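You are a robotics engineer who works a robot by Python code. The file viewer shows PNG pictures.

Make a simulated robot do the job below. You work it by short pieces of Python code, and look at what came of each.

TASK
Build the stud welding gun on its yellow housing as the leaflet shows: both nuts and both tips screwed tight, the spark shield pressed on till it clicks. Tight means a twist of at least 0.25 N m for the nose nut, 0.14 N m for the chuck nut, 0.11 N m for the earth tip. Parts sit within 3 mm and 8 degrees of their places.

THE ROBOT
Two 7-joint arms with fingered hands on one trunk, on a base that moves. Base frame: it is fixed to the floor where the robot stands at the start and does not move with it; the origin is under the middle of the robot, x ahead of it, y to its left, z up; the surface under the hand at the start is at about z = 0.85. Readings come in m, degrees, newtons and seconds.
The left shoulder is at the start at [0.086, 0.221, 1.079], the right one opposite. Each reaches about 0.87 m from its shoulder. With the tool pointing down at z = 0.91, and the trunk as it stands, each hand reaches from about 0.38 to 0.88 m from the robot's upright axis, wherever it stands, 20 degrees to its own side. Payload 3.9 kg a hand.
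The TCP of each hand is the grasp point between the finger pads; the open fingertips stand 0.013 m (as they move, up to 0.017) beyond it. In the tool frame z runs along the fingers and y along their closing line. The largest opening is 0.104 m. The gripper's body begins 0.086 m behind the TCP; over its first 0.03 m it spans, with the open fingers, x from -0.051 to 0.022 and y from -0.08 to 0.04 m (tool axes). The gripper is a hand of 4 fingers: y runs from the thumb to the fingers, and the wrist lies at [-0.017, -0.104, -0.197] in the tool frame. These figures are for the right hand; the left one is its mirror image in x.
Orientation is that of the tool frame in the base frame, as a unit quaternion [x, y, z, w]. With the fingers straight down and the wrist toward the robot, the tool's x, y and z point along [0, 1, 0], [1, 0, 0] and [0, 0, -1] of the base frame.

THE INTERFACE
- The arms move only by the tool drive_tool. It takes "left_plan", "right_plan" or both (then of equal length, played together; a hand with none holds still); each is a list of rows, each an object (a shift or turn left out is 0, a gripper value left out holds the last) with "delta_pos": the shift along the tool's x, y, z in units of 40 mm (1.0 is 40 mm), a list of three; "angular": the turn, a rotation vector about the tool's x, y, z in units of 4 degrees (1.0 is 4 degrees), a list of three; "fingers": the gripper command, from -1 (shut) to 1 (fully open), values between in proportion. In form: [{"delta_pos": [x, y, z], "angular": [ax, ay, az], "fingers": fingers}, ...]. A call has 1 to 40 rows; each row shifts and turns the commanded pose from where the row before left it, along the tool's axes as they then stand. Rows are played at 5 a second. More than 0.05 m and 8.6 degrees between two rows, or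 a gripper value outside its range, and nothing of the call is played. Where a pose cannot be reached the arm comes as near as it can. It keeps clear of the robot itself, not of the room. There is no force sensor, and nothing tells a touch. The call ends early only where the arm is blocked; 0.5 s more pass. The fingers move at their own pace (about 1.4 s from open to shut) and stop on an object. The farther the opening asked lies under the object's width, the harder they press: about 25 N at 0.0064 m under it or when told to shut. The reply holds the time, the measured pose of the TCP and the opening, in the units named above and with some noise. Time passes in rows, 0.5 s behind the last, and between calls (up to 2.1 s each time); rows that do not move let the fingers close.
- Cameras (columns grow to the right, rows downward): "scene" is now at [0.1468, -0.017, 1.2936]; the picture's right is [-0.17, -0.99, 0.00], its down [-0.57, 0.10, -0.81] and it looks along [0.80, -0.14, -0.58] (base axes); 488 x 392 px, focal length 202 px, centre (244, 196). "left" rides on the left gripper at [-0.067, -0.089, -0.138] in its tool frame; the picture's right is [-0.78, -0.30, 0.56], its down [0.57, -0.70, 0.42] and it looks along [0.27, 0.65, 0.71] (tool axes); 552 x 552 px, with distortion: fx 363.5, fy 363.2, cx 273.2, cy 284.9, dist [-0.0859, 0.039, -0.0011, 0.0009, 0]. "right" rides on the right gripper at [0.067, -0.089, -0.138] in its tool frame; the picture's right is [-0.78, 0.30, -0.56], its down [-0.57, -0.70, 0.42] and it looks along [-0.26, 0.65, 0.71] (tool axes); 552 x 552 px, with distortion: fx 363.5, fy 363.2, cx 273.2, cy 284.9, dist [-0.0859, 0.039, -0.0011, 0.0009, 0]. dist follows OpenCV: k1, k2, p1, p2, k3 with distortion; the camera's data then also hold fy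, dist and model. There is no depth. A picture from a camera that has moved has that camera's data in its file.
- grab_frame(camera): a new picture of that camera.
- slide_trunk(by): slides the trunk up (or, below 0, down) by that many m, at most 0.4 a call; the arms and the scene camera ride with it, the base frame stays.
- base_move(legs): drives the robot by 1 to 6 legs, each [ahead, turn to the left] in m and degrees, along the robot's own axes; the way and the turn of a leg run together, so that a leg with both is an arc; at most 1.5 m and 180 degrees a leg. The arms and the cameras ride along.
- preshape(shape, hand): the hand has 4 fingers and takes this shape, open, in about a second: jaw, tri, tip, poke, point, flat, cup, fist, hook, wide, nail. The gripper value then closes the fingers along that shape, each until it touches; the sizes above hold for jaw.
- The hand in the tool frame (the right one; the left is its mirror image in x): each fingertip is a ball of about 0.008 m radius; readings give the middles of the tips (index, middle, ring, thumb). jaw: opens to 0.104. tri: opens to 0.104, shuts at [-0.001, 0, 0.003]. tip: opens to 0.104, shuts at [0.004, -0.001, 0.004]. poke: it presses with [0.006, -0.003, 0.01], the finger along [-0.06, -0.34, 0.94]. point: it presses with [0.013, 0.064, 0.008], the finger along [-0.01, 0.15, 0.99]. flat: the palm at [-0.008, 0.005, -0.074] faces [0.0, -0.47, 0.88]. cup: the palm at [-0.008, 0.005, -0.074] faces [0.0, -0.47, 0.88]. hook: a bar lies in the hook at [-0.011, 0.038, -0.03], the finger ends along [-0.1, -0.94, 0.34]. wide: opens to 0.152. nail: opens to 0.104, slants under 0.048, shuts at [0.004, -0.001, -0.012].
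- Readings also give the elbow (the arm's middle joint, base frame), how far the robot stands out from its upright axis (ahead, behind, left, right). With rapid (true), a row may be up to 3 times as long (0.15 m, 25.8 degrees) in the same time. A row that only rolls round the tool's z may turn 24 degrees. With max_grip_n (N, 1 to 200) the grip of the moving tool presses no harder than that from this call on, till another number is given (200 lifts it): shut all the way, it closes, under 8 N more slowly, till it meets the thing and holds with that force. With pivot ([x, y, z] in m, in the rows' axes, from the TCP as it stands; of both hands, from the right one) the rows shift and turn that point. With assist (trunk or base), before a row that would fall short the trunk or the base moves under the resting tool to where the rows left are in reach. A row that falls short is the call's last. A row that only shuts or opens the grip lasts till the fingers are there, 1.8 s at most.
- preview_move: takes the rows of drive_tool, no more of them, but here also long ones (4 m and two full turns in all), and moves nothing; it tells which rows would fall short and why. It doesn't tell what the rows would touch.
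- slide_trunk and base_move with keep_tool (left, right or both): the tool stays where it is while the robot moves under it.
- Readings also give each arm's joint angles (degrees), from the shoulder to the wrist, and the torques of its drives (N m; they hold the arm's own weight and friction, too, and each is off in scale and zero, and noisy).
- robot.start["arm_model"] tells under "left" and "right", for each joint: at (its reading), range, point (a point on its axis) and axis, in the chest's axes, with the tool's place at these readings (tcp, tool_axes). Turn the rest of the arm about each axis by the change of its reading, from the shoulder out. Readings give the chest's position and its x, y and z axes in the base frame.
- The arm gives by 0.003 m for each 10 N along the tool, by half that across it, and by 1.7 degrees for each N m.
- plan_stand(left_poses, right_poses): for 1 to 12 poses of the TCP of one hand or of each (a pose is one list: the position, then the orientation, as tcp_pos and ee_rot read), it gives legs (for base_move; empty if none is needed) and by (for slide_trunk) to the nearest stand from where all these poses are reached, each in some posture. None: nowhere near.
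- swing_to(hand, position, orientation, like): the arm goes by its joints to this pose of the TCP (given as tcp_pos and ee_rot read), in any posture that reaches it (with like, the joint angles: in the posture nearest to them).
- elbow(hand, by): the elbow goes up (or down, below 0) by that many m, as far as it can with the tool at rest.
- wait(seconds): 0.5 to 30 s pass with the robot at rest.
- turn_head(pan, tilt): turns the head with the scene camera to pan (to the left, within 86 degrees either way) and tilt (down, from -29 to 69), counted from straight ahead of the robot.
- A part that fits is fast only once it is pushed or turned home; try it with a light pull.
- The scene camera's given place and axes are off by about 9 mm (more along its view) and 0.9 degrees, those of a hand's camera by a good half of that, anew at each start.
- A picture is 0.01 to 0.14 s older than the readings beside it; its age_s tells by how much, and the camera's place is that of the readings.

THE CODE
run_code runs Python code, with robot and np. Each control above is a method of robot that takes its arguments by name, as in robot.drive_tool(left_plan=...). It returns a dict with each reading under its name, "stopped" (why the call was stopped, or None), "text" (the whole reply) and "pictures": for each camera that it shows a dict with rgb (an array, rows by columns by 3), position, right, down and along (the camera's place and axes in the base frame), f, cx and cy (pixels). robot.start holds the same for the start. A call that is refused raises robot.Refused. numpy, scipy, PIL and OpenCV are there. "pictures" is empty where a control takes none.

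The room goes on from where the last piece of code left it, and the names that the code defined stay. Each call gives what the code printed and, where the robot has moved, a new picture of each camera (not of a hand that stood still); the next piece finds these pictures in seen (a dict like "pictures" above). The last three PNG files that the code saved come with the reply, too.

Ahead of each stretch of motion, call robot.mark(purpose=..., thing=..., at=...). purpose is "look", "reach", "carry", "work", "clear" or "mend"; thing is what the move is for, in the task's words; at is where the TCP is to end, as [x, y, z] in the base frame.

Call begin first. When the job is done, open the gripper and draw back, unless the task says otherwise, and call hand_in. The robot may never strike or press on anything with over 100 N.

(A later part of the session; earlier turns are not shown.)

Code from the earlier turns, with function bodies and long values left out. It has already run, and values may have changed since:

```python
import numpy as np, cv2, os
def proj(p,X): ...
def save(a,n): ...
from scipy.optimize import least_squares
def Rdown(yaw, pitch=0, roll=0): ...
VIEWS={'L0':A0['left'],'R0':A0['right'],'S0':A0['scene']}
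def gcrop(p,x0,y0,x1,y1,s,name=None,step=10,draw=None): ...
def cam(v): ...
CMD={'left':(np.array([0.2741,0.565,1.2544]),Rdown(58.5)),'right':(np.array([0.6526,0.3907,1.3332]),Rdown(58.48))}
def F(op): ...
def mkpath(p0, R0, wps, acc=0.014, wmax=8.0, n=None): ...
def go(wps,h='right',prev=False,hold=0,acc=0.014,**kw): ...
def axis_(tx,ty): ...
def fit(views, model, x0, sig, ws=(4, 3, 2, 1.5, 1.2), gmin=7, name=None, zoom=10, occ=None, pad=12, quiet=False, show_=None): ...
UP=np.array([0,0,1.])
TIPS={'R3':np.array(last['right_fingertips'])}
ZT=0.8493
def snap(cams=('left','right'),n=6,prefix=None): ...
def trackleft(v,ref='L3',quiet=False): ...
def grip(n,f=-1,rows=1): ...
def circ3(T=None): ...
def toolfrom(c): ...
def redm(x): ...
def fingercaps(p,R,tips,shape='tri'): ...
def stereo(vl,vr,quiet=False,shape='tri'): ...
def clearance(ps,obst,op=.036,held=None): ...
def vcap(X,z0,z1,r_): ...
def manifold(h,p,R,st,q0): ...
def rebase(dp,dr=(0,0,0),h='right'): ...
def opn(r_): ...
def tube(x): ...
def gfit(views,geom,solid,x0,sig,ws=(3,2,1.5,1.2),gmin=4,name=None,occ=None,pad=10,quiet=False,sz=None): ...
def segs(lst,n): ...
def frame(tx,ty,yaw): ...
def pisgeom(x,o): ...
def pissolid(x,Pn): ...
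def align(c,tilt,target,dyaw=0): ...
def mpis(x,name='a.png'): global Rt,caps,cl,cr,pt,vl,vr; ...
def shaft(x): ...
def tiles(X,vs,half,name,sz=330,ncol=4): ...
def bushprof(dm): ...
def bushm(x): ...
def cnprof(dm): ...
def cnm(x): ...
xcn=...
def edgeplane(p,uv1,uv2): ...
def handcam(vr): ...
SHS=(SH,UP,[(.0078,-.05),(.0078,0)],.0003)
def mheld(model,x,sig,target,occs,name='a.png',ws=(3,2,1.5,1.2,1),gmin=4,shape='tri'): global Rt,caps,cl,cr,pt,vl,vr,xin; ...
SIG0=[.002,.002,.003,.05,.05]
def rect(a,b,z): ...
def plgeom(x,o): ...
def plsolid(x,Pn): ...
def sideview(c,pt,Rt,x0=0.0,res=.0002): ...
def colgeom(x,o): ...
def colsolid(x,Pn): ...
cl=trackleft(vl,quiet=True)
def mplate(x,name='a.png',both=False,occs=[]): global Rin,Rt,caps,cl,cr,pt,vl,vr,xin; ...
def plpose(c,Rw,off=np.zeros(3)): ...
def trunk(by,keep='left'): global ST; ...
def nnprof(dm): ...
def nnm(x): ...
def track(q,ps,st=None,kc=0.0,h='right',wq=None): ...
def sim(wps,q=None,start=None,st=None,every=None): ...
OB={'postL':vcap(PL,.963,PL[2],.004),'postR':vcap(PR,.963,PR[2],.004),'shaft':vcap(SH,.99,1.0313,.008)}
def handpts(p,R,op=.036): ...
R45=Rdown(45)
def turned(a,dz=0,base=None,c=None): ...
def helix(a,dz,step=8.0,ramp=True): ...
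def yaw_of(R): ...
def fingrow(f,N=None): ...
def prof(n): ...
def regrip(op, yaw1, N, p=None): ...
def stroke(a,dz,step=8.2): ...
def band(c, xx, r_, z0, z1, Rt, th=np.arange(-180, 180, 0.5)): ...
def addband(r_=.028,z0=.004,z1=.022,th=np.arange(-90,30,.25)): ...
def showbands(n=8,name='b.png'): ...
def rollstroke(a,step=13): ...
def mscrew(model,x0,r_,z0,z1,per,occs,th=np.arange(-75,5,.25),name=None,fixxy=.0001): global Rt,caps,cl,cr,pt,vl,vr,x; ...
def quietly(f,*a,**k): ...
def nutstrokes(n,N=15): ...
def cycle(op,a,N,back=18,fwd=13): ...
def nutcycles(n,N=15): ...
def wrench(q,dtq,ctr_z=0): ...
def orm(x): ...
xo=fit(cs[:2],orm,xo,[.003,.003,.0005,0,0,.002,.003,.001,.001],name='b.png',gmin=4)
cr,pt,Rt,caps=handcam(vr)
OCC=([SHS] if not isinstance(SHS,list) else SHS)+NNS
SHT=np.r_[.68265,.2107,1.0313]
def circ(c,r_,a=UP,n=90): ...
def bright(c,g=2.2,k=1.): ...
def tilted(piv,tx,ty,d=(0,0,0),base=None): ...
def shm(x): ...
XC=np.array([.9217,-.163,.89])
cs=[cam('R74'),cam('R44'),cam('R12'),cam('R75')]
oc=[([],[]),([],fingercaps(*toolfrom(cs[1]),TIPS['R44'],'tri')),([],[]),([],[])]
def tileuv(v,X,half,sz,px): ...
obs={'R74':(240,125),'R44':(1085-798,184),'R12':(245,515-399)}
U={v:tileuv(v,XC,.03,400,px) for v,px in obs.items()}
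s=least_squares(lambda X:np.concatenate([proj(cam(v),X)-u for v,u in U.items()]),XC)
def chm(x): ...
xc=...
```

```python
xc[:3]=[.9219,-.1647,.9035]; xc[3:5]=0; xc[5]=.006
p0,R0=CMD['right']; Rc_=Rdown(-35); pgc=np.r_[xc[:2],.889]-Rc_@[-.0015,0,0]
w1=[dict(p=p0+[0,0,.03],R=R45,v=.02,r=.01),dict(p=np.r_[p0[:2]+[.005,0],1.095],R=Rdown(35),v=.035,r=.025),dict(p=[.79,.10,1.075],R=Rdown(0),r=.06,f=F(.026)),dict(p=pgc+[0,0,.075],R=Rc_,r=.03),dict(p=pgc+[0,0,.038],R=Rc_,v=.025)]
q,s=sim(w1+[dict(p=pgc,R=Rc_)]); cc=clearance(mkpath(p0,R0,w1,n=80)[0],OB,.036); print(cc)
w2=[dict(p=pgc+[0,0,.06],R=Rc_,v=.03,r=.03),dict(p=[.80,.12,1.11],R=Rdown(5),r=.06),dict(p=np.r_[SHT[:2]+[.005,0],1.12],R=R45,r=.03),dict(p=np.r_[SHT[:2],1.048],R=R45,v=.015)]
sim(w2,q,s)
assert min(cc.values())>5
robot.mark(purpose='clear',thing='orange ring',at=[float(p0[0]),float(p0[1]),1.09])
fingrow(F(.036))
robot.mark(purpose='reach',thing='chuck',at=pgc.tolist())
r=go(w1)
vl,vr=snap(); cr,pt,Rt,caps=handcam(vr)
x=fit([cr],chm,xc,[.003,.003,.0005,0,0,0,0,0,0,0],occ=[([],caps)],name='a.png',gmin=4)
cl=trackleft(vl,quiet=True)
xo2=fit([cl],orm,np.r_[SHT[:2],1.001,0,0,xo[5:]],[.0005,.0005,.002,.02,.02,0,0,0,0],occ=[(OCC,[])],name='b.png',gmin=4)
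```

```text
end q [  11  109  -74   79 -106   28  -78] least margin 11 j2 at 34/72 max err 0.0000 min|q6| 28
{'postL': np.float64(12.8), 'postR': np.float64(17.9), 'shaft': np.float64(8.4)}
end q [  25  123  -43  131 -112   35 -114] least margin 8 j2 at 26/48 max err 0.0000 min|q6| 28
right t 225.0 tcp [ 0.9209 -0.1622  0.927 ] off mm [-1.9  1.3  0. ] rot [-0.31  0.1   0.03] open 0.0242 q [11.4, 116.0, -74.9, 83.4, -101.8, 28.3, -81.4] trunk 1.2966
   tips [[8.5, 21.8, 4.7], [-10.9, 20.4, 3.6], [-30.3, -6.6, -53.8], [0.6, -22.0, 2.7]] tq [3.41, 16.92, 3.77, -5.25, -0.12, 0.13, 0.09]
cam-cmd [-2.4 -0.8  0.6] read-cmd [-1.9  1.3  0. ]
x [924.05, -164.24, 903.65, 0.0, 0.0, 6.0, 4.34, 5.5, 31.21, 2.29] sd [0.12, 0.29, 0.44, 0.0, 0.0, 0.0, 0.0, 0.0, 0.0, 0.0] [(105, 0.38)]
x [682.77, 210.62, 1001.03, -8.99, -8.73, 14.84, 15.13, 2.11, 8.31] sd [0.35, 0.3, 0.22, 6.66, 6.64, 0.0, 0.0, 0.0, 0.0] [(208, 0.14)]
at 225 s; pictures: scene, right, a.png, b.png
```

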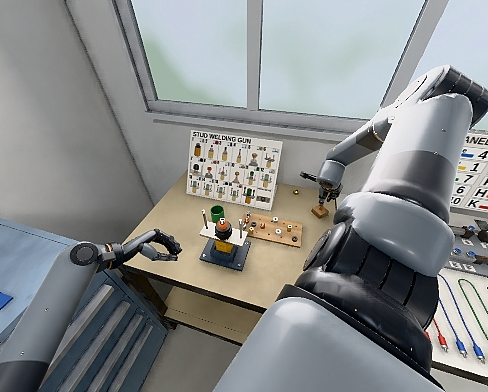

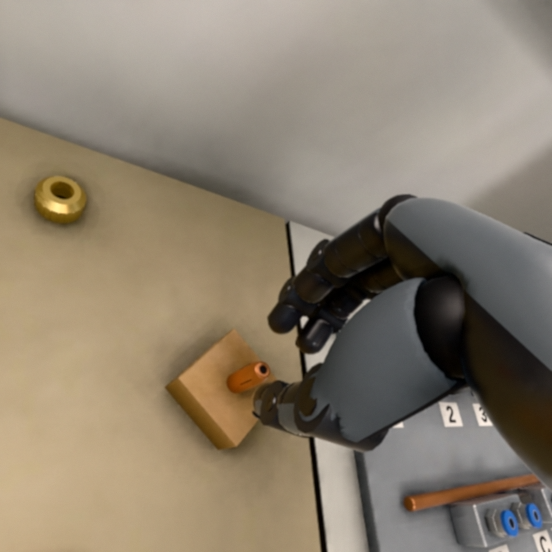

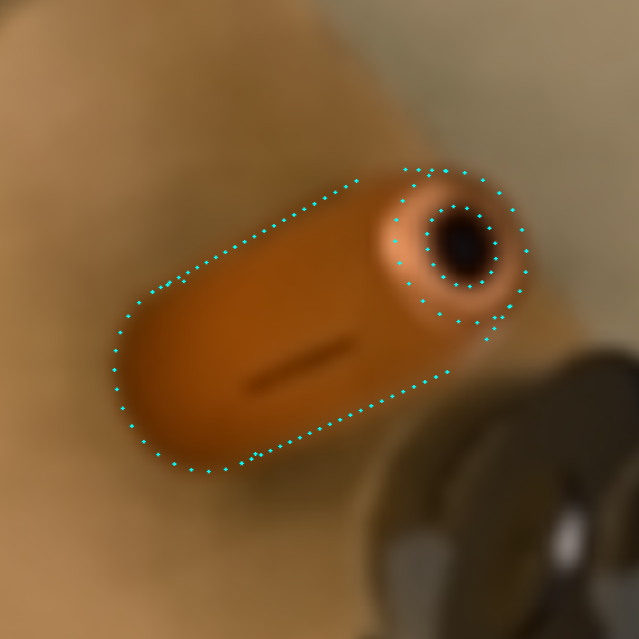

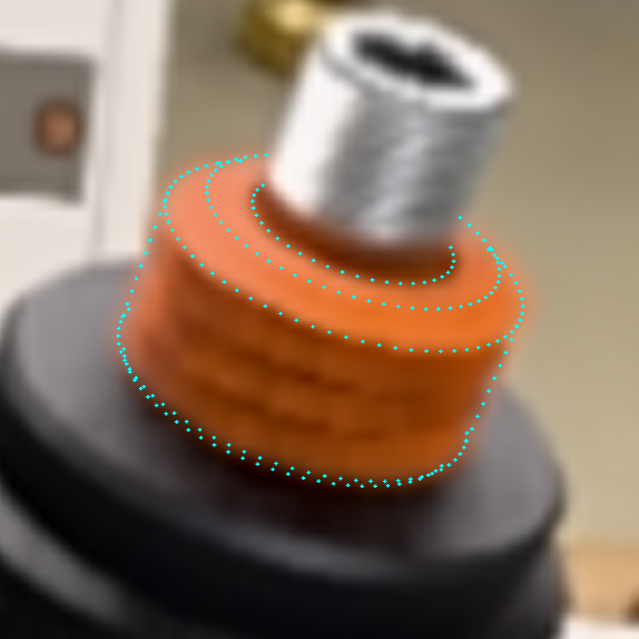

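```python
pgc=np.r_[x[:2],.8887]-Rc_@[-.0017,.0012,0]
r=go([dict(p=pgc+[0,0,.024],R=Rc_,v=.015,r=.006),dict(p=pgc,R=Rc_,v=.012)])
grip(12); print(circ3())
vl,vr=snap(); cr,pt,Rt,caps=handcam(vr)
x=fit([cr],chm,x,[.002,.002,.0003,.02,.02,0,0,0,0,0],occ=[([],caps)],name='a.png',gmin=4)
xin=Rt.T@(x[:3]-pt); print('xin',xin*1e3)
```

```text
right t 226.1 tcp [ 0.9213 -0.1625  0.8883] off mm [-2.7 -0.3 -0.4] rot [-0.26 -0.    0.03] open 0.0242 q [10.9, 109.3, -74.4, 79.0, -107.1, 28.6, -77.3] trunk 1.2966
   tips [[8.5, 21.8, 4.7], [-10.9, 20.4, 3.6], [-30.3, -6.6, -53.8], [0.6, -22.0, 2.7]] tq [3.8, 17.73, 3.83, -4.74, -0.12, 0.22, 0.13]
right t 227.4 tcp [ 0.9212 -0.1626  0.8886] off mm [-2.8 -0.4 -0.1] rot [-0.26 -0.    0.03] open 0.0019 q [10.9, 109.4, -74.4, 79.0, -107.2, 28.7, -77.3] trunk 1.2966
   tips [[7.6, 9.8, 4.1], [-10.9, 9.9, 4.3], [-30.2, -7.0, -56.6], [0.7, -9.4, 3.0]] tq [3.5, 17.56, 3.69, -4.86, -0.12, 0.15, 0.09]
(array([-0.00169082,  0.00229904,  0.0038    ]), np.float64(0.011940838072763318))
cam-cmd [-1.3  1.1 -1.3] read-cmd [-2.8 -0.4 -0.1]
x [924.53, -164.32, 903.64, -2.43, -3.86, 6.0, 4.34, 5.5, 31.21, 2.29] sd [0.18, 0.32, 0.3, 9.94, 18.19, 0.0, 0.0, 0.0, 0.0, 0.0] [(39, 0.29)]
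xin [ -1.57145372   1.6954961  -15.37953311]
at 227 s; pictures: scene, right, a.png
```

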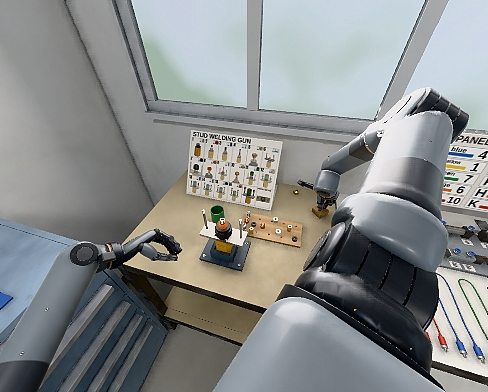

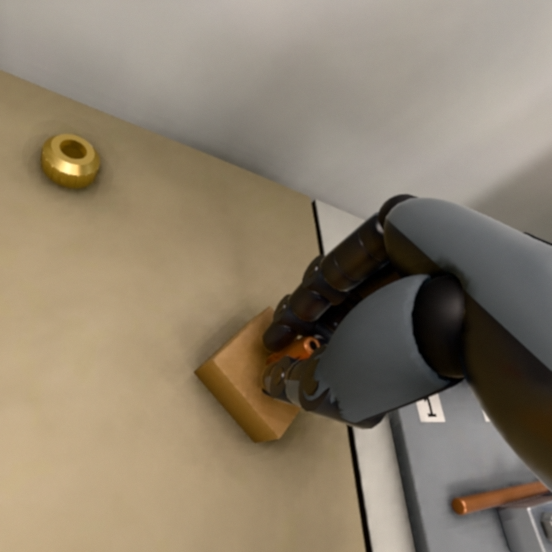

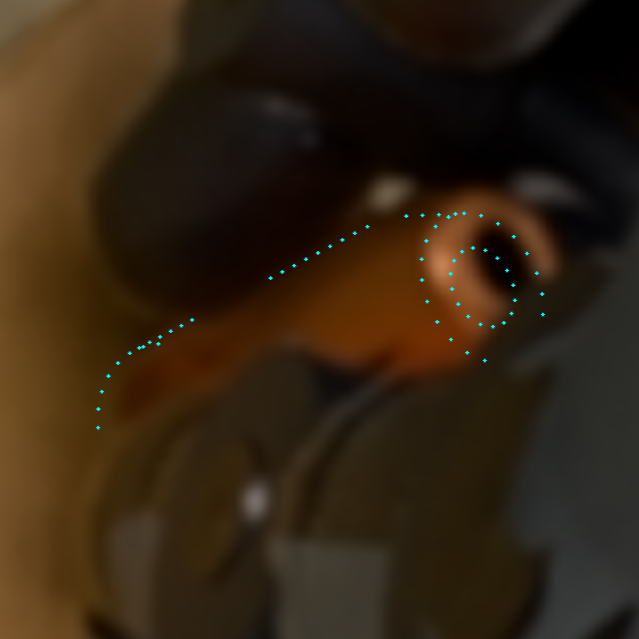

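```python
robot.mark(purpose='carry',thing='chuck',at=[float(SHT[0]),float(SHT[1]),1.048])
r=go([dict(p=pgc+[0,0,.022],R=Rc_,v=.008,r=.004),dict(p=pgc+[0,0,.045],R=Rc_,v=.02)])
vl,vr=snap(); cr,pt,Rt,caps=handcam(vr)
u=proj(cr,pt+Rt@[0,0,.01]); save(np.hstack([gcrop(bright(cr,1.4),u[0]-60,u[1]-60,u[0]+60,u[1]+60,6),gcrop(bright(VIEWS[vl],1.2),410,150,490,230,9)]),'a.png')
```

```text
right t 229.0 tcp [ 0.9221 -0.1609  0.9351] off mm [-1.9  1.3  1.4] rot [-0.26 -0.    0.03] open 0.0018 q [10.9, 117.0, -74.1, 83.9, -100.6, 28.6, -82.5] trunk 1.2966
   tips [[7.6, 9.8, 4.1], [-10.9, 9.9, 4.3], [-30.3, -4.3, -65.2], [0.2, -9.3, 2.5]] tq [3.89, 16.99, 3.64, -5.41, 0.06, 0.13, 0.03]
cam-cmd [-1.2 -0.2  0.3] read-cmd [-1.9  1.3  1.4]
at 229 s; pictures: scene, right, a.png
```

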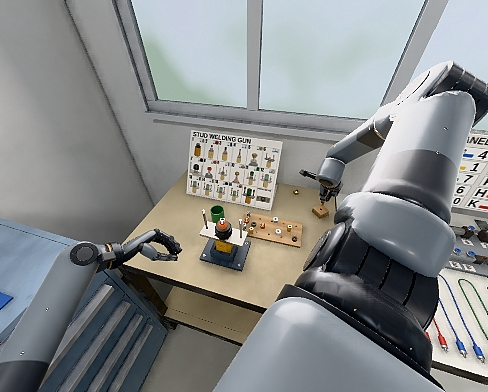

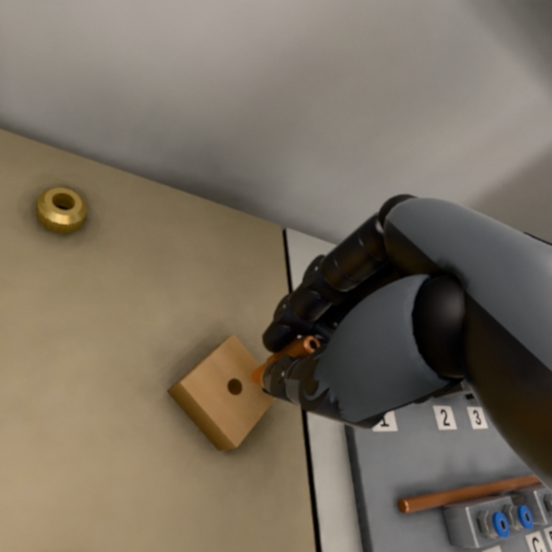

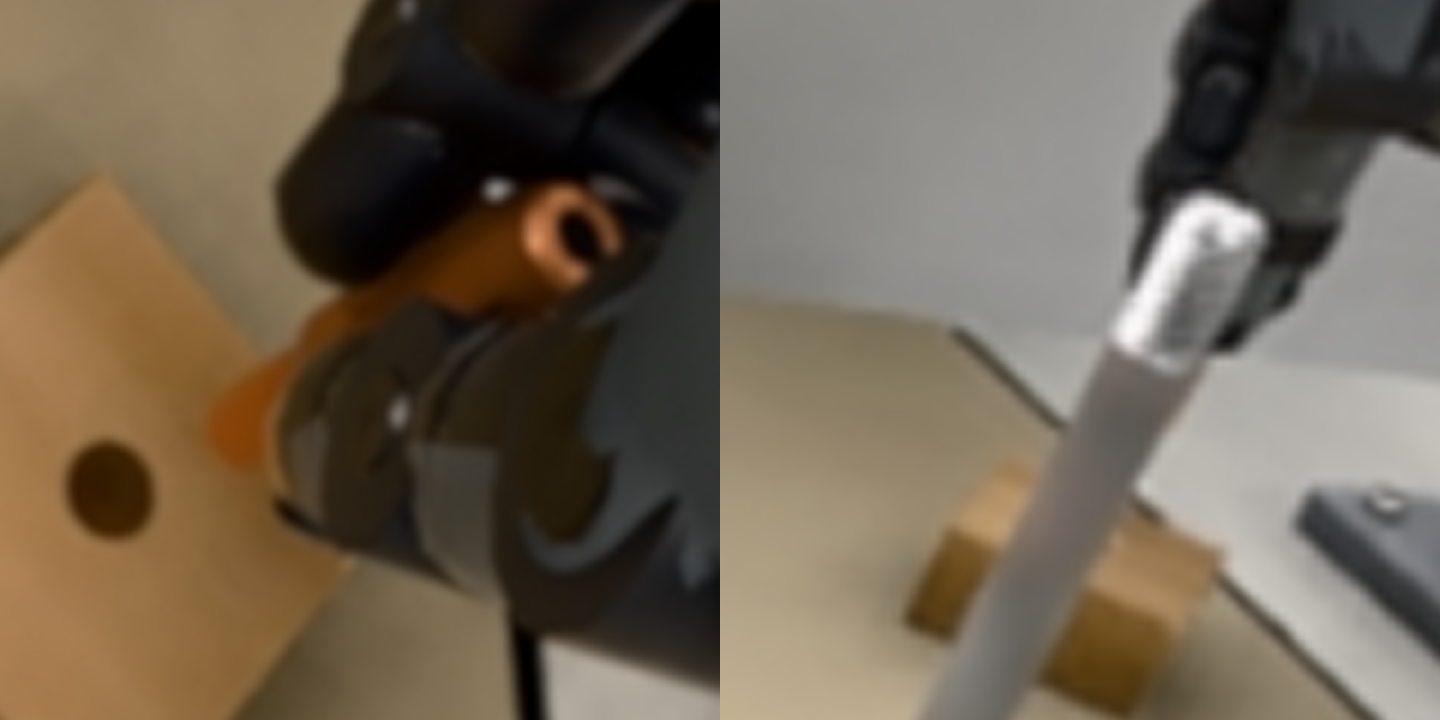

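```python
SHT=np.r_[.6828,.2106,1.0313]
ph=np.r_[SHT[:2]+[.0010,0]-(R45@xin)[:2],1.0745]
w2=[dict(p=pgc+[-.01,.02,.09],R=Rc_,v=.04,r=.03),dict(p=[.80,.12,1.11],R=Rdown(5),r=.06),dict(p=np.r_[ph[:2]+[.004,0],1.125],R=R45,r=.03),dict(p=ph,R=R45,v=.015)]
sim(w2+[dict(p=ph-[0,0,.03],R=R45)]); cc=clearance(mkpath(*CMD['right'],w2,n=80)[0],OB,.004,held=(.038,.006)); print(cc)
assert min(cc['postL'],cc['postR'])>15
r=go(w2)
vl,vr=snap(); cl,cr,pt,Rt,caps=stereo(vl,vr,True)
tiles(pt+Rt@[0,0,.02],[cl,cr],.035,'a.png',sz=700)
```

```text
end q [  26  123  -44  131 -114   36 -113] least margin 8 j2 at 33/60 max err 0.0000 min|q6| 28
{'postL': np.float64(41.1), 'postR': np.float64(43.5), 'shaft': np.float64(-0.3)}
right t 233.1 tcp [0.6813 0.2119 1.0752] off mm [-0.2  1.4  0.7] rot [ 0.11 -0.04 -0.03] open 0.0007 q [28.4, 127.7, -43.5, 132.2, -105.1, 35.0, -118.7] trunk 1.2966
   tips [[7.9, 8.9, 3.7], [-11.2, 8.9, 4.2], [-30.3, -4.3, -65.2], [0.2, -9.3, 2.5]] tq [6.67, 9.08, 6.64, -2.81, 0.28, -0.33, 0.09]
tool-cmd [-0.68  0.68  0.36] [ 0.   -0.12 -0.2 ]
at 233 s; pictures: scene, right, a.png
```

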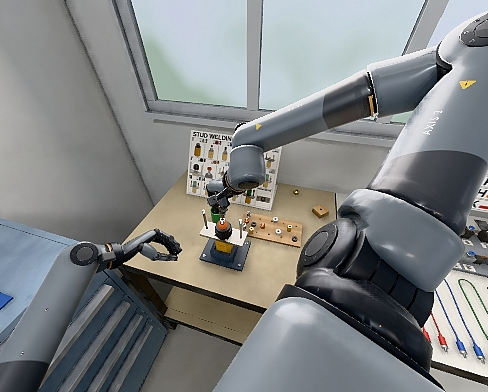

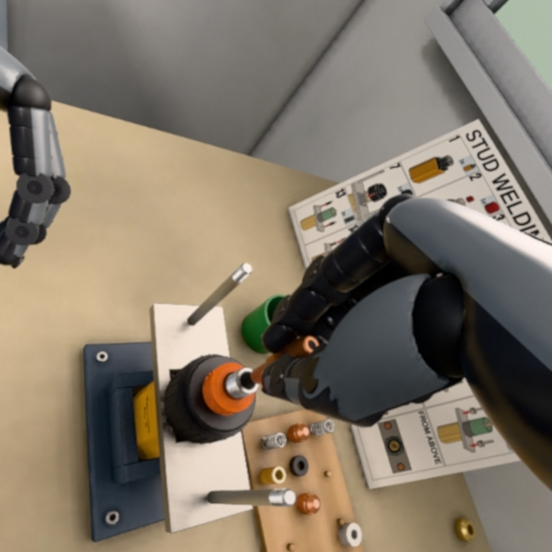

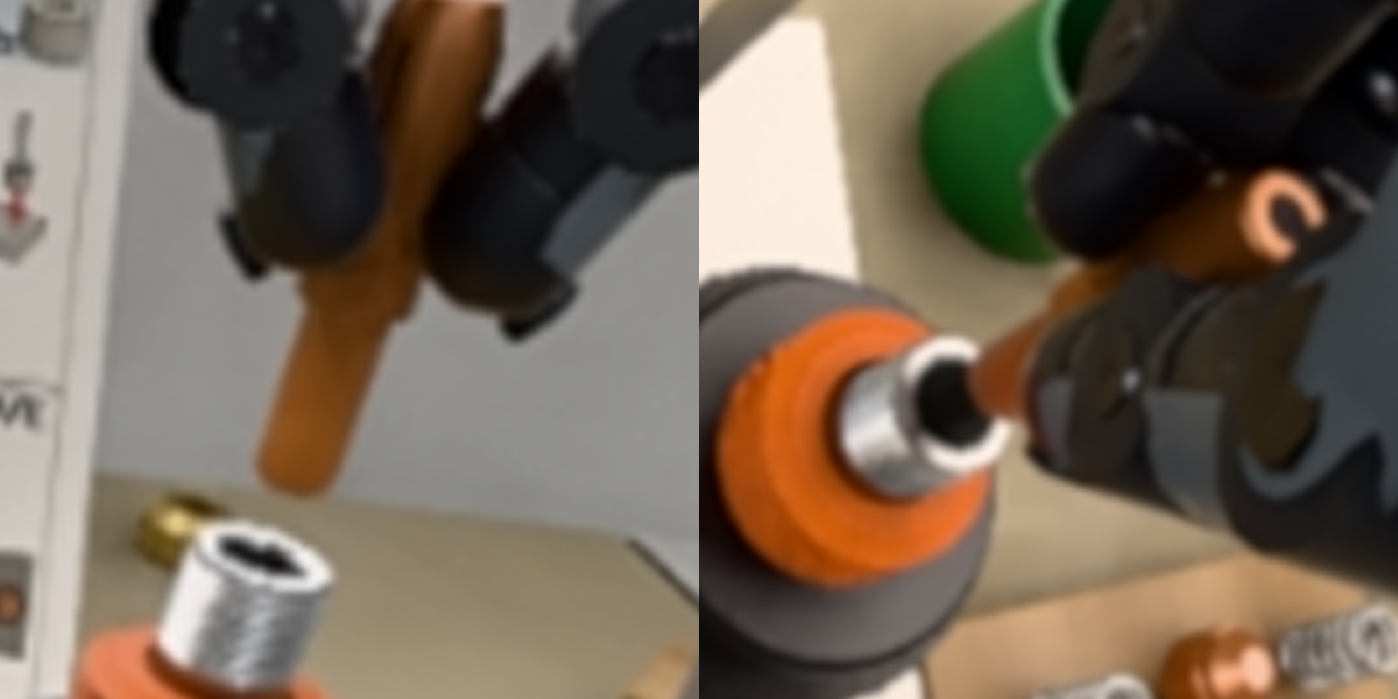

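```python
def ckm(x): # origin: shank's end. shank r, shank length, chamfer, total length
    return x[:3],axis_(x[3],x[4]),[(x[5]-x[7],0),(x[5],x[7],0),(x[5],x[6],0),(.006,x[6]+1e-5),(.006,x[8]-.0055,0),(.0043,x[8])],[(.0023,x[8])]
xk=np.r_[pt+Rt@[-.0016,.0017,.0345],0,0,.0045,.020,.0008,.051]
xk=fit([cl,cr],ckm,xk,[.002,.002,.003,.05,.05,.0005,.002,.0003,.002],occ=[([],caps)]*2,name='a.png',gmin=4,ws=(4,3,2,1.5,1.2,1))
xin=Rt.T@(xk[:3]-pt); print(xin*1e3,np.degrees(xk[3:5]))
def mshaft(extra=[],name='b.png'):
    return fit([cl,cr],shm,np.r_[SHT,.00795,.00523],[.001,.001,.0001,0,0],occ=[(extra,caps)]*2,name=name,ws=(2,1.5,1.2,1))
def solid(model,x): c,a,pr,_=model(x); return (c,a,[q[:2] for q in pr],.0005)
xs=mshaft([solid(ckm,xk)]); print((xk[:3]-xs[:3])*1e3)
```

```text
x [683.13, 210.19, 1039.26, 18.63, 44.98, 4.32, 19.86, 1.0, 51.69] sd [0.16, 0.1, 0.23, 4.45, 2.74, 0.07, 0.29, 0.25, 0.26] [(101, 0.19), (74, 0.2)]
[-2.2935627   0.88016418 35.61283056] [1.0674957  2.57703607]
x [683.2, 210.74, 1031.31, 7.95, 5.23] sd [0.11, 0.06, 0.07, 0.0, 0.0] [(80, 0.57), (68, 0.27)]
[-0.07779519 -0.54868595  7.947238  ]
at 233 s; pictures: a.png, b.png
```

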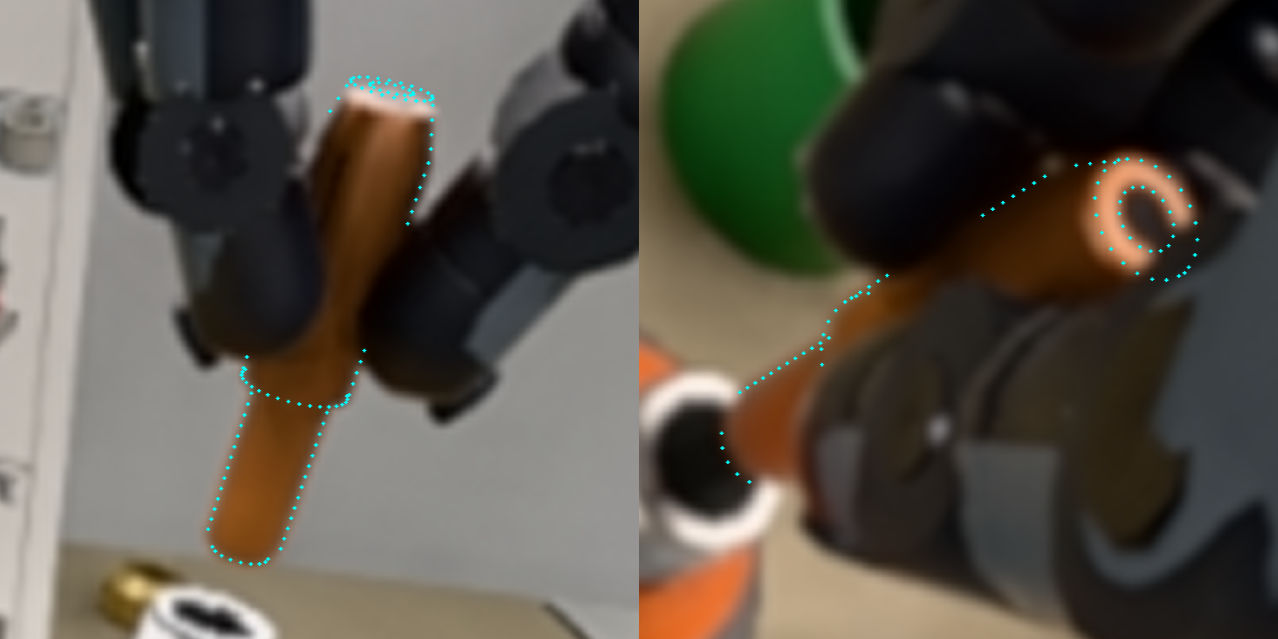

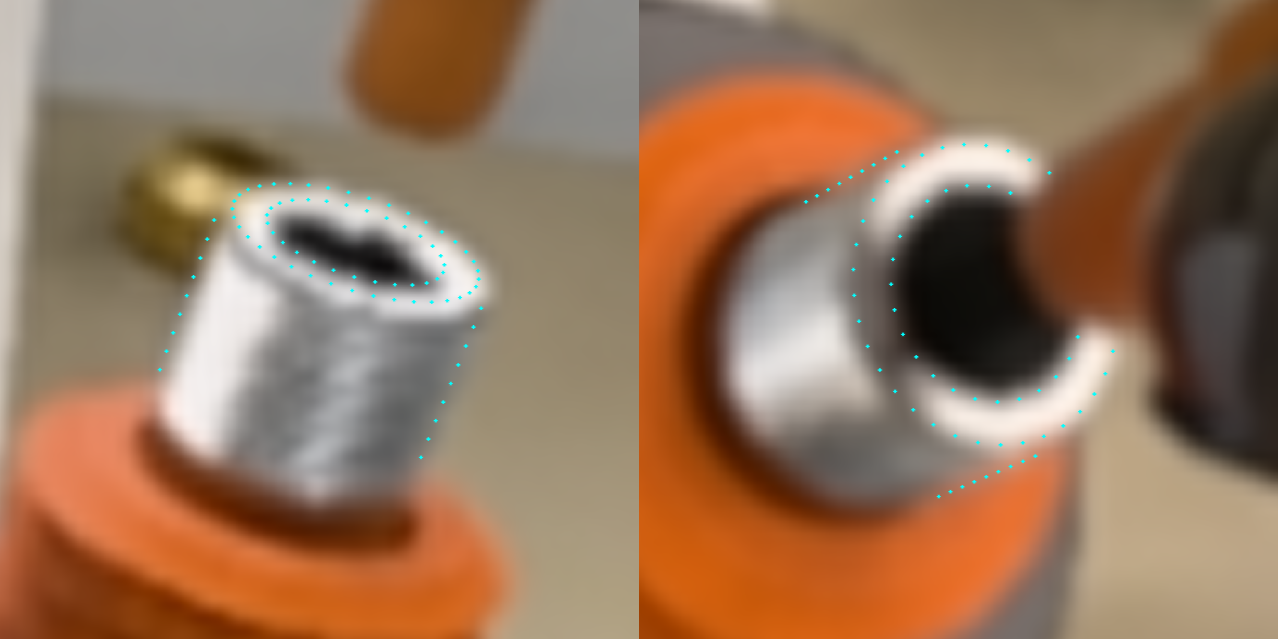

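```python
def latfit(c,model,x0,occ,tilt=True,ws=(2,1.5,1.2,1),gmin=4,free=()):
    x0=np.array(x0,float); d=x0[:2]-c['position'][:2]; d/=np.linalg.norm(d); l=np.array([-d[1],d[0]])
    def full(y):
        xx=x0.copy(); xx[:2]+=l*y[0]; xx[2]+=y[1]
        if tilt: xx[3:5]+=l*y[2]
        for k,(i,s) in enumerate(free): xx[i]+=y[3+k]
        return xx
    y=fit([c],lambda y:model(full(y)),np.zeros(3+len(free)),[.002,.002,.04 if tilt else 0]+[s for i,s in free],ws=ws,gmin=gmin,occ=[occ],quiet=True)
    return full(y),l,cv2.resize(fit.im,(400,400),interpolation=cv2.INTER_AREA)
def rel2(mA,xA,oA,mB,xB,oB,name='a.png',freeA=(),freeB=(),tiltB=False):
    L=[];D=[];T=[];Z=[];ims=[];B=[]
    for c in (cl,cr):
        a,l,i1=latfit(c,mA,xA,(oA,caps),free=freeA); b,_,i2=latfit(c,mB,xB,(oB,caps),tilt=tiltB,free=freeB)
        L.append(l); D.append(l@(a[:2]-b[:2])); T.append(l@a[3:5]); Z.append((a[2],b[2])); ims+=[i1,i2]; B.append(l@b[:2])
    L=np.array(L); d=np.linalg.solve(L,D); t=np.linalg.solve(L,T); b=np.linalg.solve(L,B); save(np.hstack(ims),name)
    print('lateral',np.round(np.array(D)*1e3,2),'-> off',np.round(d*1e3,2),'tilt',np.round(np.degrees(t),2),'dz',np.round([(a-b)*1e3 for a,b in Z],2),'target',np.round(b*1e3,2),np.round([b*1e3 for a,b in Z],2))
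    return d,t,Z[0][0]-Z[0][1]
xk[8]=.0508
d,t,dz=rel2(ckm,xk,[],shm,xs,[solid(ckm,xk)],freeA=[(8,.001)])
```

```text
lateral [ 0.04 -0.51] -> off [ 0.6  -0.45] tilt [0.35 2.49] dz [8.03 8.53] target [682.56 210.71] [1031.16 1031.61]
at 233 s; pictures: a.png
```

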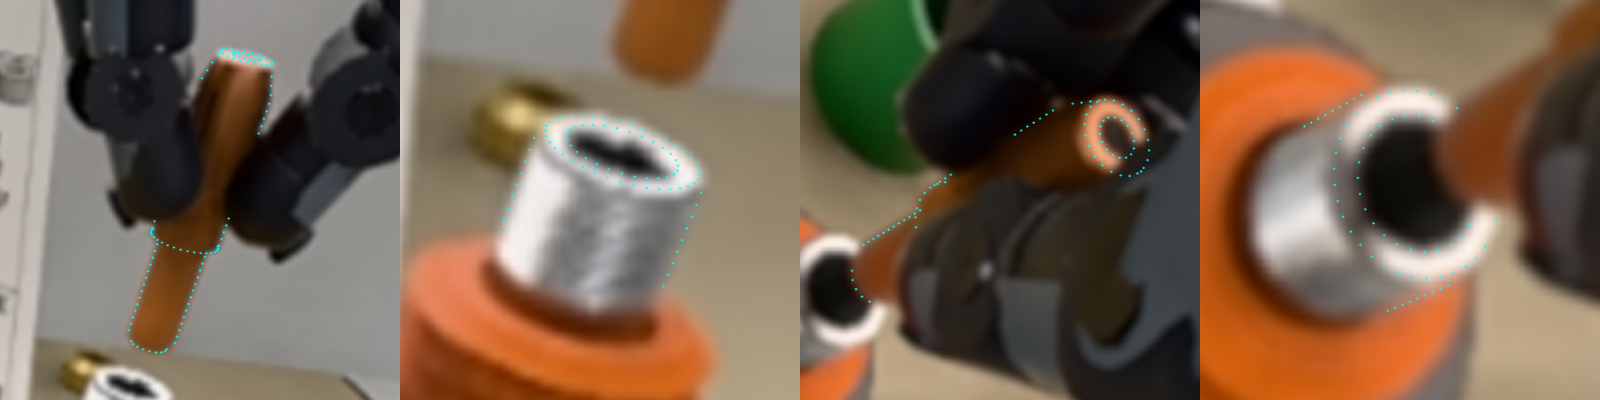

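```python
p,R=CMD['right']; piv=p+R@xin
p1,R1=tilted(piv,-.6,-2.4,(-.0002,.0005,-.005))
r=go([dict(p=p1,R=R1,v=.003,w=1.2,r=.001),dict(p=p1-[0,0,.0085],R=R1,v=.003)])
xk[3:5]=0
xk=mheld(ckm,xk,SIG0+[0]*4,SHT,[SHS])
```

```text
right t 234.8 tcp [0.6789 0.2098 1.0597] off mm [-2.   0.3 -1.3] rot [-0.06  0.26 -0.17] open 0.0007 q [27.8, 127.0, -45.1, 133.6, -112.6, 32.6, -111.9] trunk 1.2966
   tips [[7.9, 8.9, 3.7], [-11.2, 8.9, 4.2], [-30.3, -4.3, -65.2], [0.2, -9.3, 2.5]] tq [6.0, 8.77, 6.14, -3.3, 0.2, -0.34, 0.12]
tool-cmd [-1.8   0.27 -0.13] [-0.16  0.07 -0.24]
x [680.82, 211.28, 1024.84, 16.23, -23.59, 4.32, 19.86, 1.0, 50.8] sd [0.23, 0.15, 0.1, 6.19, 3.8, 0.0, 0.0, 0.0, 0.0] [(94, 0.41), (47, 0.27)]
bottom [-1.98  0.68 -6.46] tilt [ 0.93 -1.35] in tool [-0.9   1.02 36.06]
at 235 s; pictures: scene, right, a.png
```

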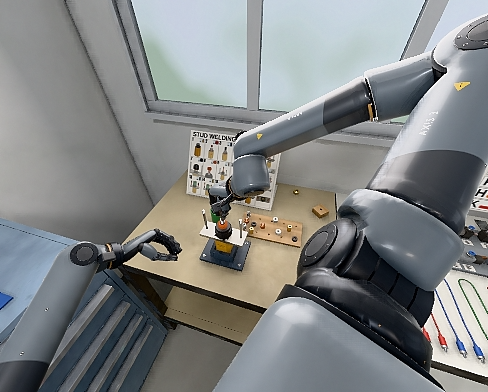

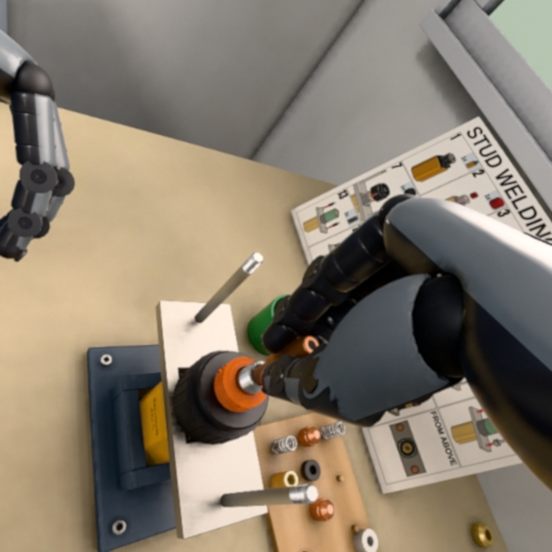

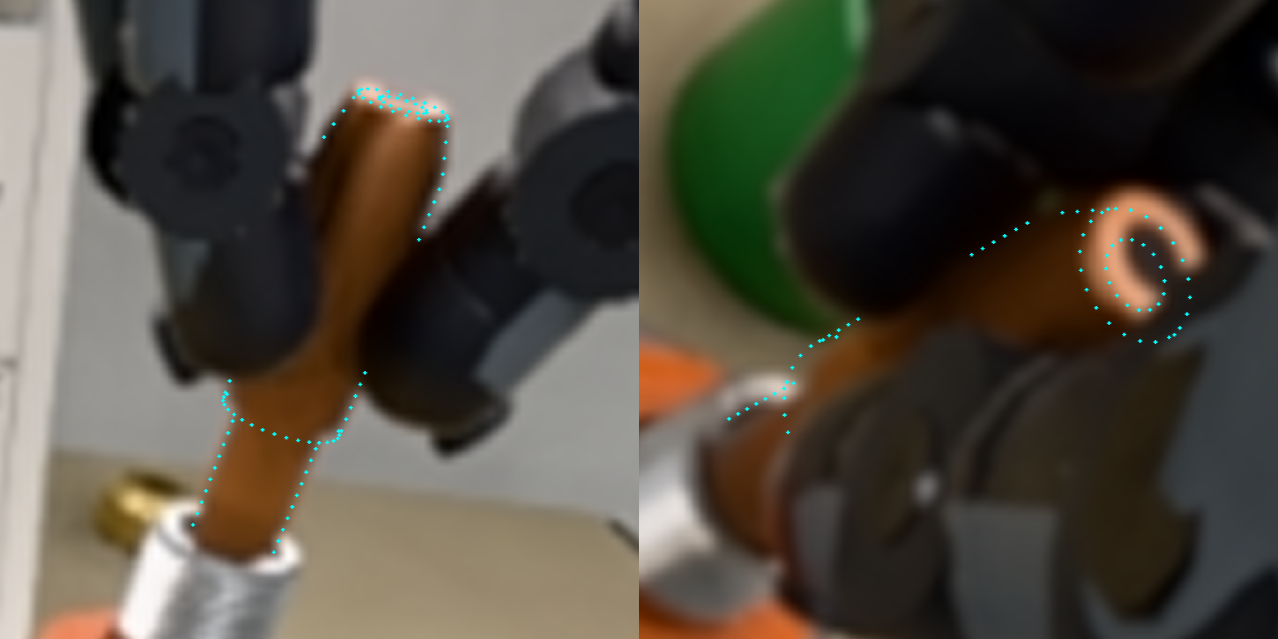

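```python
p,R=CMD['right']
r=go([dict(p=p+[.0007,0,-.005],R=R,v=.004,r=.002),dict(p=p+[.0007,0,-.0138],R=R,v=.004)])
xin=np.array([-.0021,.0009,.0356]); xk[3:5]=0
xk=mheld(ckm,xk,SIG0+[0]*4,SHT,[SHS])
```

```text
right t 236.0 tcp [0.681  0.2103 1.0461] off mm [-0.6  0.8 -1.1] rot [-0.06  0.26 -0.17] open 0.0007 q [26.8, 124.4, -45.6, 133.1, -117.0, 33.4, -109.3] trunk 1.2966
   tips [[7.9, 8.9, 3.7], [-11.2, 8.9, 4.2], [-30.3, -4.3, -65.2], [0.2, -9.3, 2.5]] tq [6.13, 8.91, 6.12, -2.89, 0.27, -0.27, 0.06]
tool-cmd [-0.93  0.12 -0.26] [-0.16  0.11 -0.21]
x [682.57, 210.83, 1010.32, 21.75, -16.54, 4.32, 19.86, 1.0, 50.8] sd [0.5, 0.22, 0.12, 11.6, 5.16, 0.0, 0.0, 0.0, 0.0] [(53, 0.42), (38, 0.25)]
bottom [ -0.23   0.23 -20.98] tilt [ 1.25 -0.95] in tool [-1.27  0.93 36.64]
at 236 s; pictures: scene, right, a.png
```

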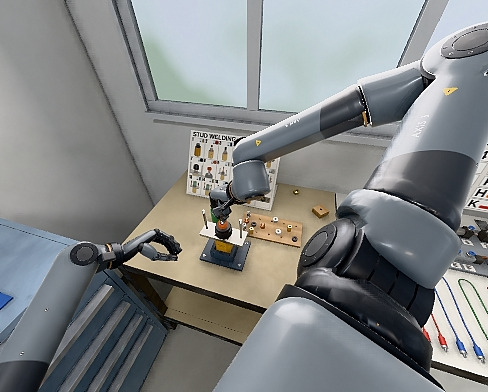

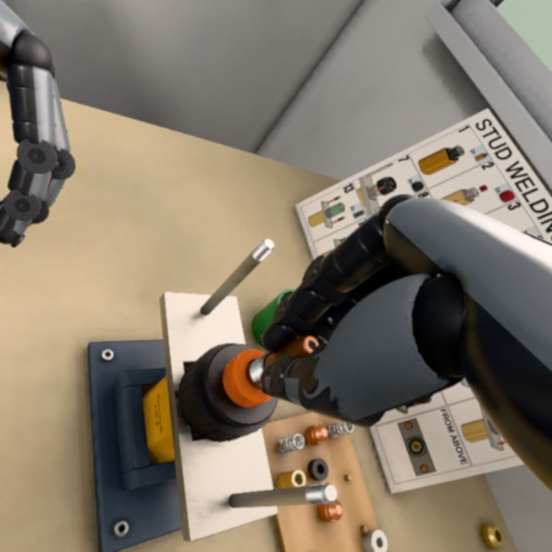

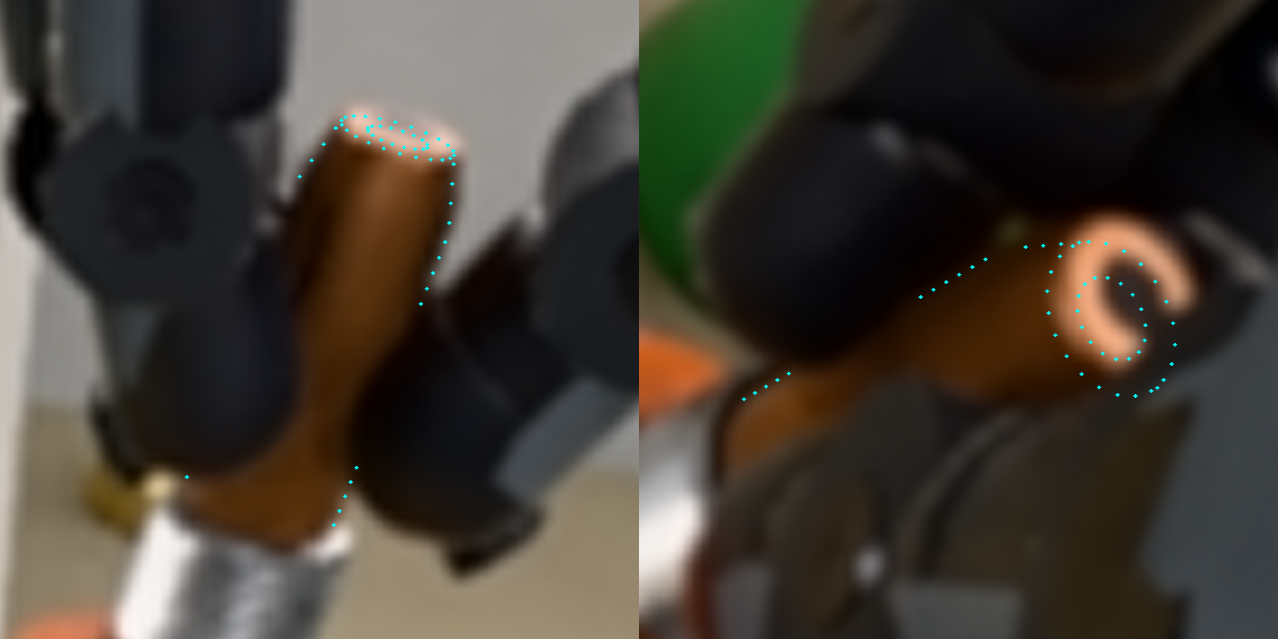

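```python
print(vr, xcn*1e3)
vs=['R43','R44','R86','R87','R88']
cs=[cam(v) for v in vs]
xcn2=fit(cs,cnm,xcn,[.002,.002,.0005,0,0,.0005,.001,.001,.001,.001],name='a.png',gmin=4)
p0,R0=CMD['right']; Rq=Rdown(-28); pgq=np.r_[xcn2[:2],ZT+.0135]-Rq@[-.0015,.0003,0]
w1=[dict(p=p0+[0,0,.032],R=R45,v=.02,r=.008),dict(p=np.r_[p0[:2]+[.008,0],1.105],R=Rdown(38),v=.035,r=.02),dict(p=[.80,.10,1.085],R=Rdown(0),r=.06,f=F(.040)),dict(p=[.96,-.07,.99],R=Rq,r=.05),dict(p=pgq+[-.008,0,.035],R=Rq,v=.025)]
q,s=sim(w1+[dict(p=pgq,R=Rq)]); OB['chuck']=(SHT,SHT+[0,0,.027],.006); cc=clearance(mkpath(p0,R0,w1,n=80)[0],OB,.022); print(cc)
w2=[dict(p=pgq+[-.01,0,.04],R=Rq,v=.03,r=.03),dict(p=[.94,-.06,1.0],R=Rq,r=.05),dict(p=[.80,.12,1.11],R=Rdown(5),r=.06),dict(p=np.r_[SHT[:2]+[.005,0],1.12],R=R45,r=.03),dict(p=np.r_[SHT[:2],1.04],R=R45,v=.015),dict(p=np.r_[SHT[:2],1.04],R=Rdown(-40))]
sim(w2,q,s)
```

```text
R91 [1049.60613937  -71.62090418  848.10648907    0.            0.
   14.13878783   11.4081061     6.48930069   15.67030772    6.48430519]
x [1048.44, -71.85, 848.29, 0.0, 0.0, 14.03, 11.55, 6.36, 15.91, 6.37] sd [0.12, 0.05, 0.27, 0.0, 0.0, 0.04, 0.25, 0.05, 0.24, 0.05] [(180, 0.79), (168, 0.31), (188, 0.75), (107, 0.71), (183, 0.19)]
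end q [  23   80  -62   35  -96   36 -119] least margin 11 j4 at 0/72 max err 0.0000 min|q6| 33
{'postL': np.float64(25.5), 'postR': np.float64(24.2), 'shaft': np.float64(9.2), 'chuck': np.float64(6.0)}
end q [  42   83  -46  116 -118  113  -43] least margin 2 j6 at 71/72 max err 0.0000 min|q6| 34
at 236 s; pictures: a.png
```

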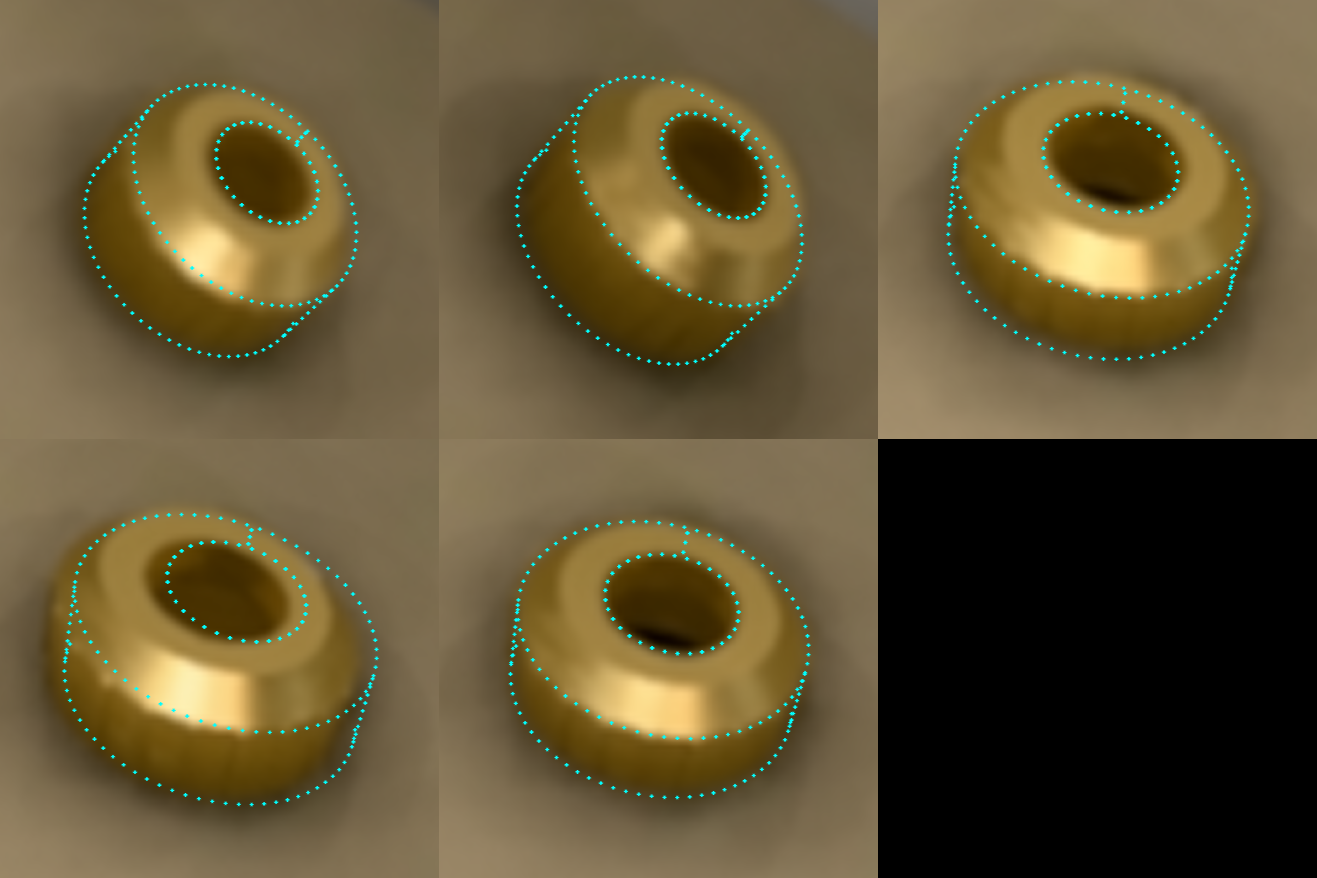

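```python
OB['leaf']=(np.array([.909,.051,.85]),np.array([1.054,.027,1.11]),.003)
E=np.array([OB['leaf'][0]+(OB['leaf'][1]-OB['leaf'][0])*t for t in np.linspace(0,1,40)])
ims=[]
for v in ['L43','R43','R57','R89']:
    c=cam(v); ok=(E-c['position'])@c['along']>.03; ims.append(gcrop(c,0,0,551,551,.72,draw=[(proj(c,E[ok]),(255,0,255))]))
save(np.hstack(ims),'a.png')
for yw in (-10,0,10,20,30):
    Rq=Rdown(yw); pgq=np.r_[xcn2[:2],ZT+.0135]-Rq@[-.0015,.0003,0]
    w1=[dict(p=p0+[0,0,.032],R=R45,v=.02,r=.008),dict(p=np.r_[p0[:2]+[.008,0],1.105],R=Rdown(40),v=.035,r=.02),dict(p=[.80,.10,1.085],R=Rdown(10+yw/3),r=.06,f=F(.040)),dict(p=[.96,-.08,.97],R=Rq,r=.05),dict(p=pgq+[-.008,-.002,.035],R=Rq,v=.025)]
    print(yw,end=' '); q,s=sim(w1+[dict(p=pgq,R=Rq)]); cc=clearance(mkpath(p0,R0,w1+[dict(p=pgq,R=Rq)],n=80)[0],OB,.022); print(cc)
    w2=[dict(p=pgq+[-.01,0,.04],R=Rq,v=.03,r=.03),dict(p=[.94,-.07,.99],R=Rq,r=.05),dict(p=[.80,.12,1.11],R=Rdown(10+yw/3),r=.06),dict(p=np.r_[SHT[:2]+[.005,0],1.12],R=R45,r=.03),dict(p=np.r_[SHT[:2],1.04],R=R45,v=.015)]
    sim(w2,q,s)
```

```text
-10 end q [  18   83  -67   37  -70   22 -150] least margin 10 j2 at 23/72 max err 0.0000 min|q6| 21
{'postL': np.float64(25.5), 'postR': np.float64(24.2), 'shaft': np.float64(9.2), 'chuck': np.float64(6.0), 'leaf': np.float64(-2.3)}
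end q [  25  122  -44  131 -115   36 -113] least margin 9 j2 at 34/60 max err 0.0000 min|q6| 22
0 end q [   0   73  -20   35  -89   28 -171] least margin 1 j7 at 71/72 max err 0.0010 min|q6| 10
{'postL': np.float64(25.5), 'postR': np.float64(24.2), 'shaft': np.float64(9.2), 'chuck': np.float64(6.0), 'leaf': np.float64(17.2)}
end q [ -48   95   37  127 -118   51 -126] least margin 1 j7 at 0/60 max err 0.0006 min|q6| 17
10 end q [ -15   75   -4   39  -97   28 -171] least margin 1 j7 at 71/72 max err 0.1415 min|q6| 7
{'postL': np.float64(25.5), 'postR': np.float64(24.2), 'shaft': np.float64(9.2), 'chuck': np.float64(6.0), 'leaf': np.float64(35.6)}
end q [ -48   94   36  127 -119   51 -127] least margin 1 j7 at 10/60 max err 0.1404 min|q6| 27
20 end q [ -34   88  -13   45  -75   17 -171] least margin 0 j3 at 42/72 max err 0.2394 min|q6| 5
{'postL': np.float64(25.5), 'postR': np.float64(24.2), 'shaft': np.float64(9.2), 'chuck': np.float64(6.0), 'leaf': np.float64(54.4)}
end q [ -48   95   36  127 -118   51 -127] least margin 1 j7 at 16/60 max err 0.2393 min|q6| 17
30 end q [  82  102 -147   71  -80   -2 -154] least margin 0 j7 at 52/72 max err 0.1209 min|q6| 0
{'postL': np.float64(25.5), 'postR': np.float64(24.2), 'shaft': np.float64(9.2), 'chuck': np.float64(6.0), 'leaf': np.float64(57.0)}
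end q [  69  119  -88  132 -119   41 -118] least margin 0 j3 at 0/60 max err 0.2034 min|q6| 0
at 236 s; pictures: a.png
```

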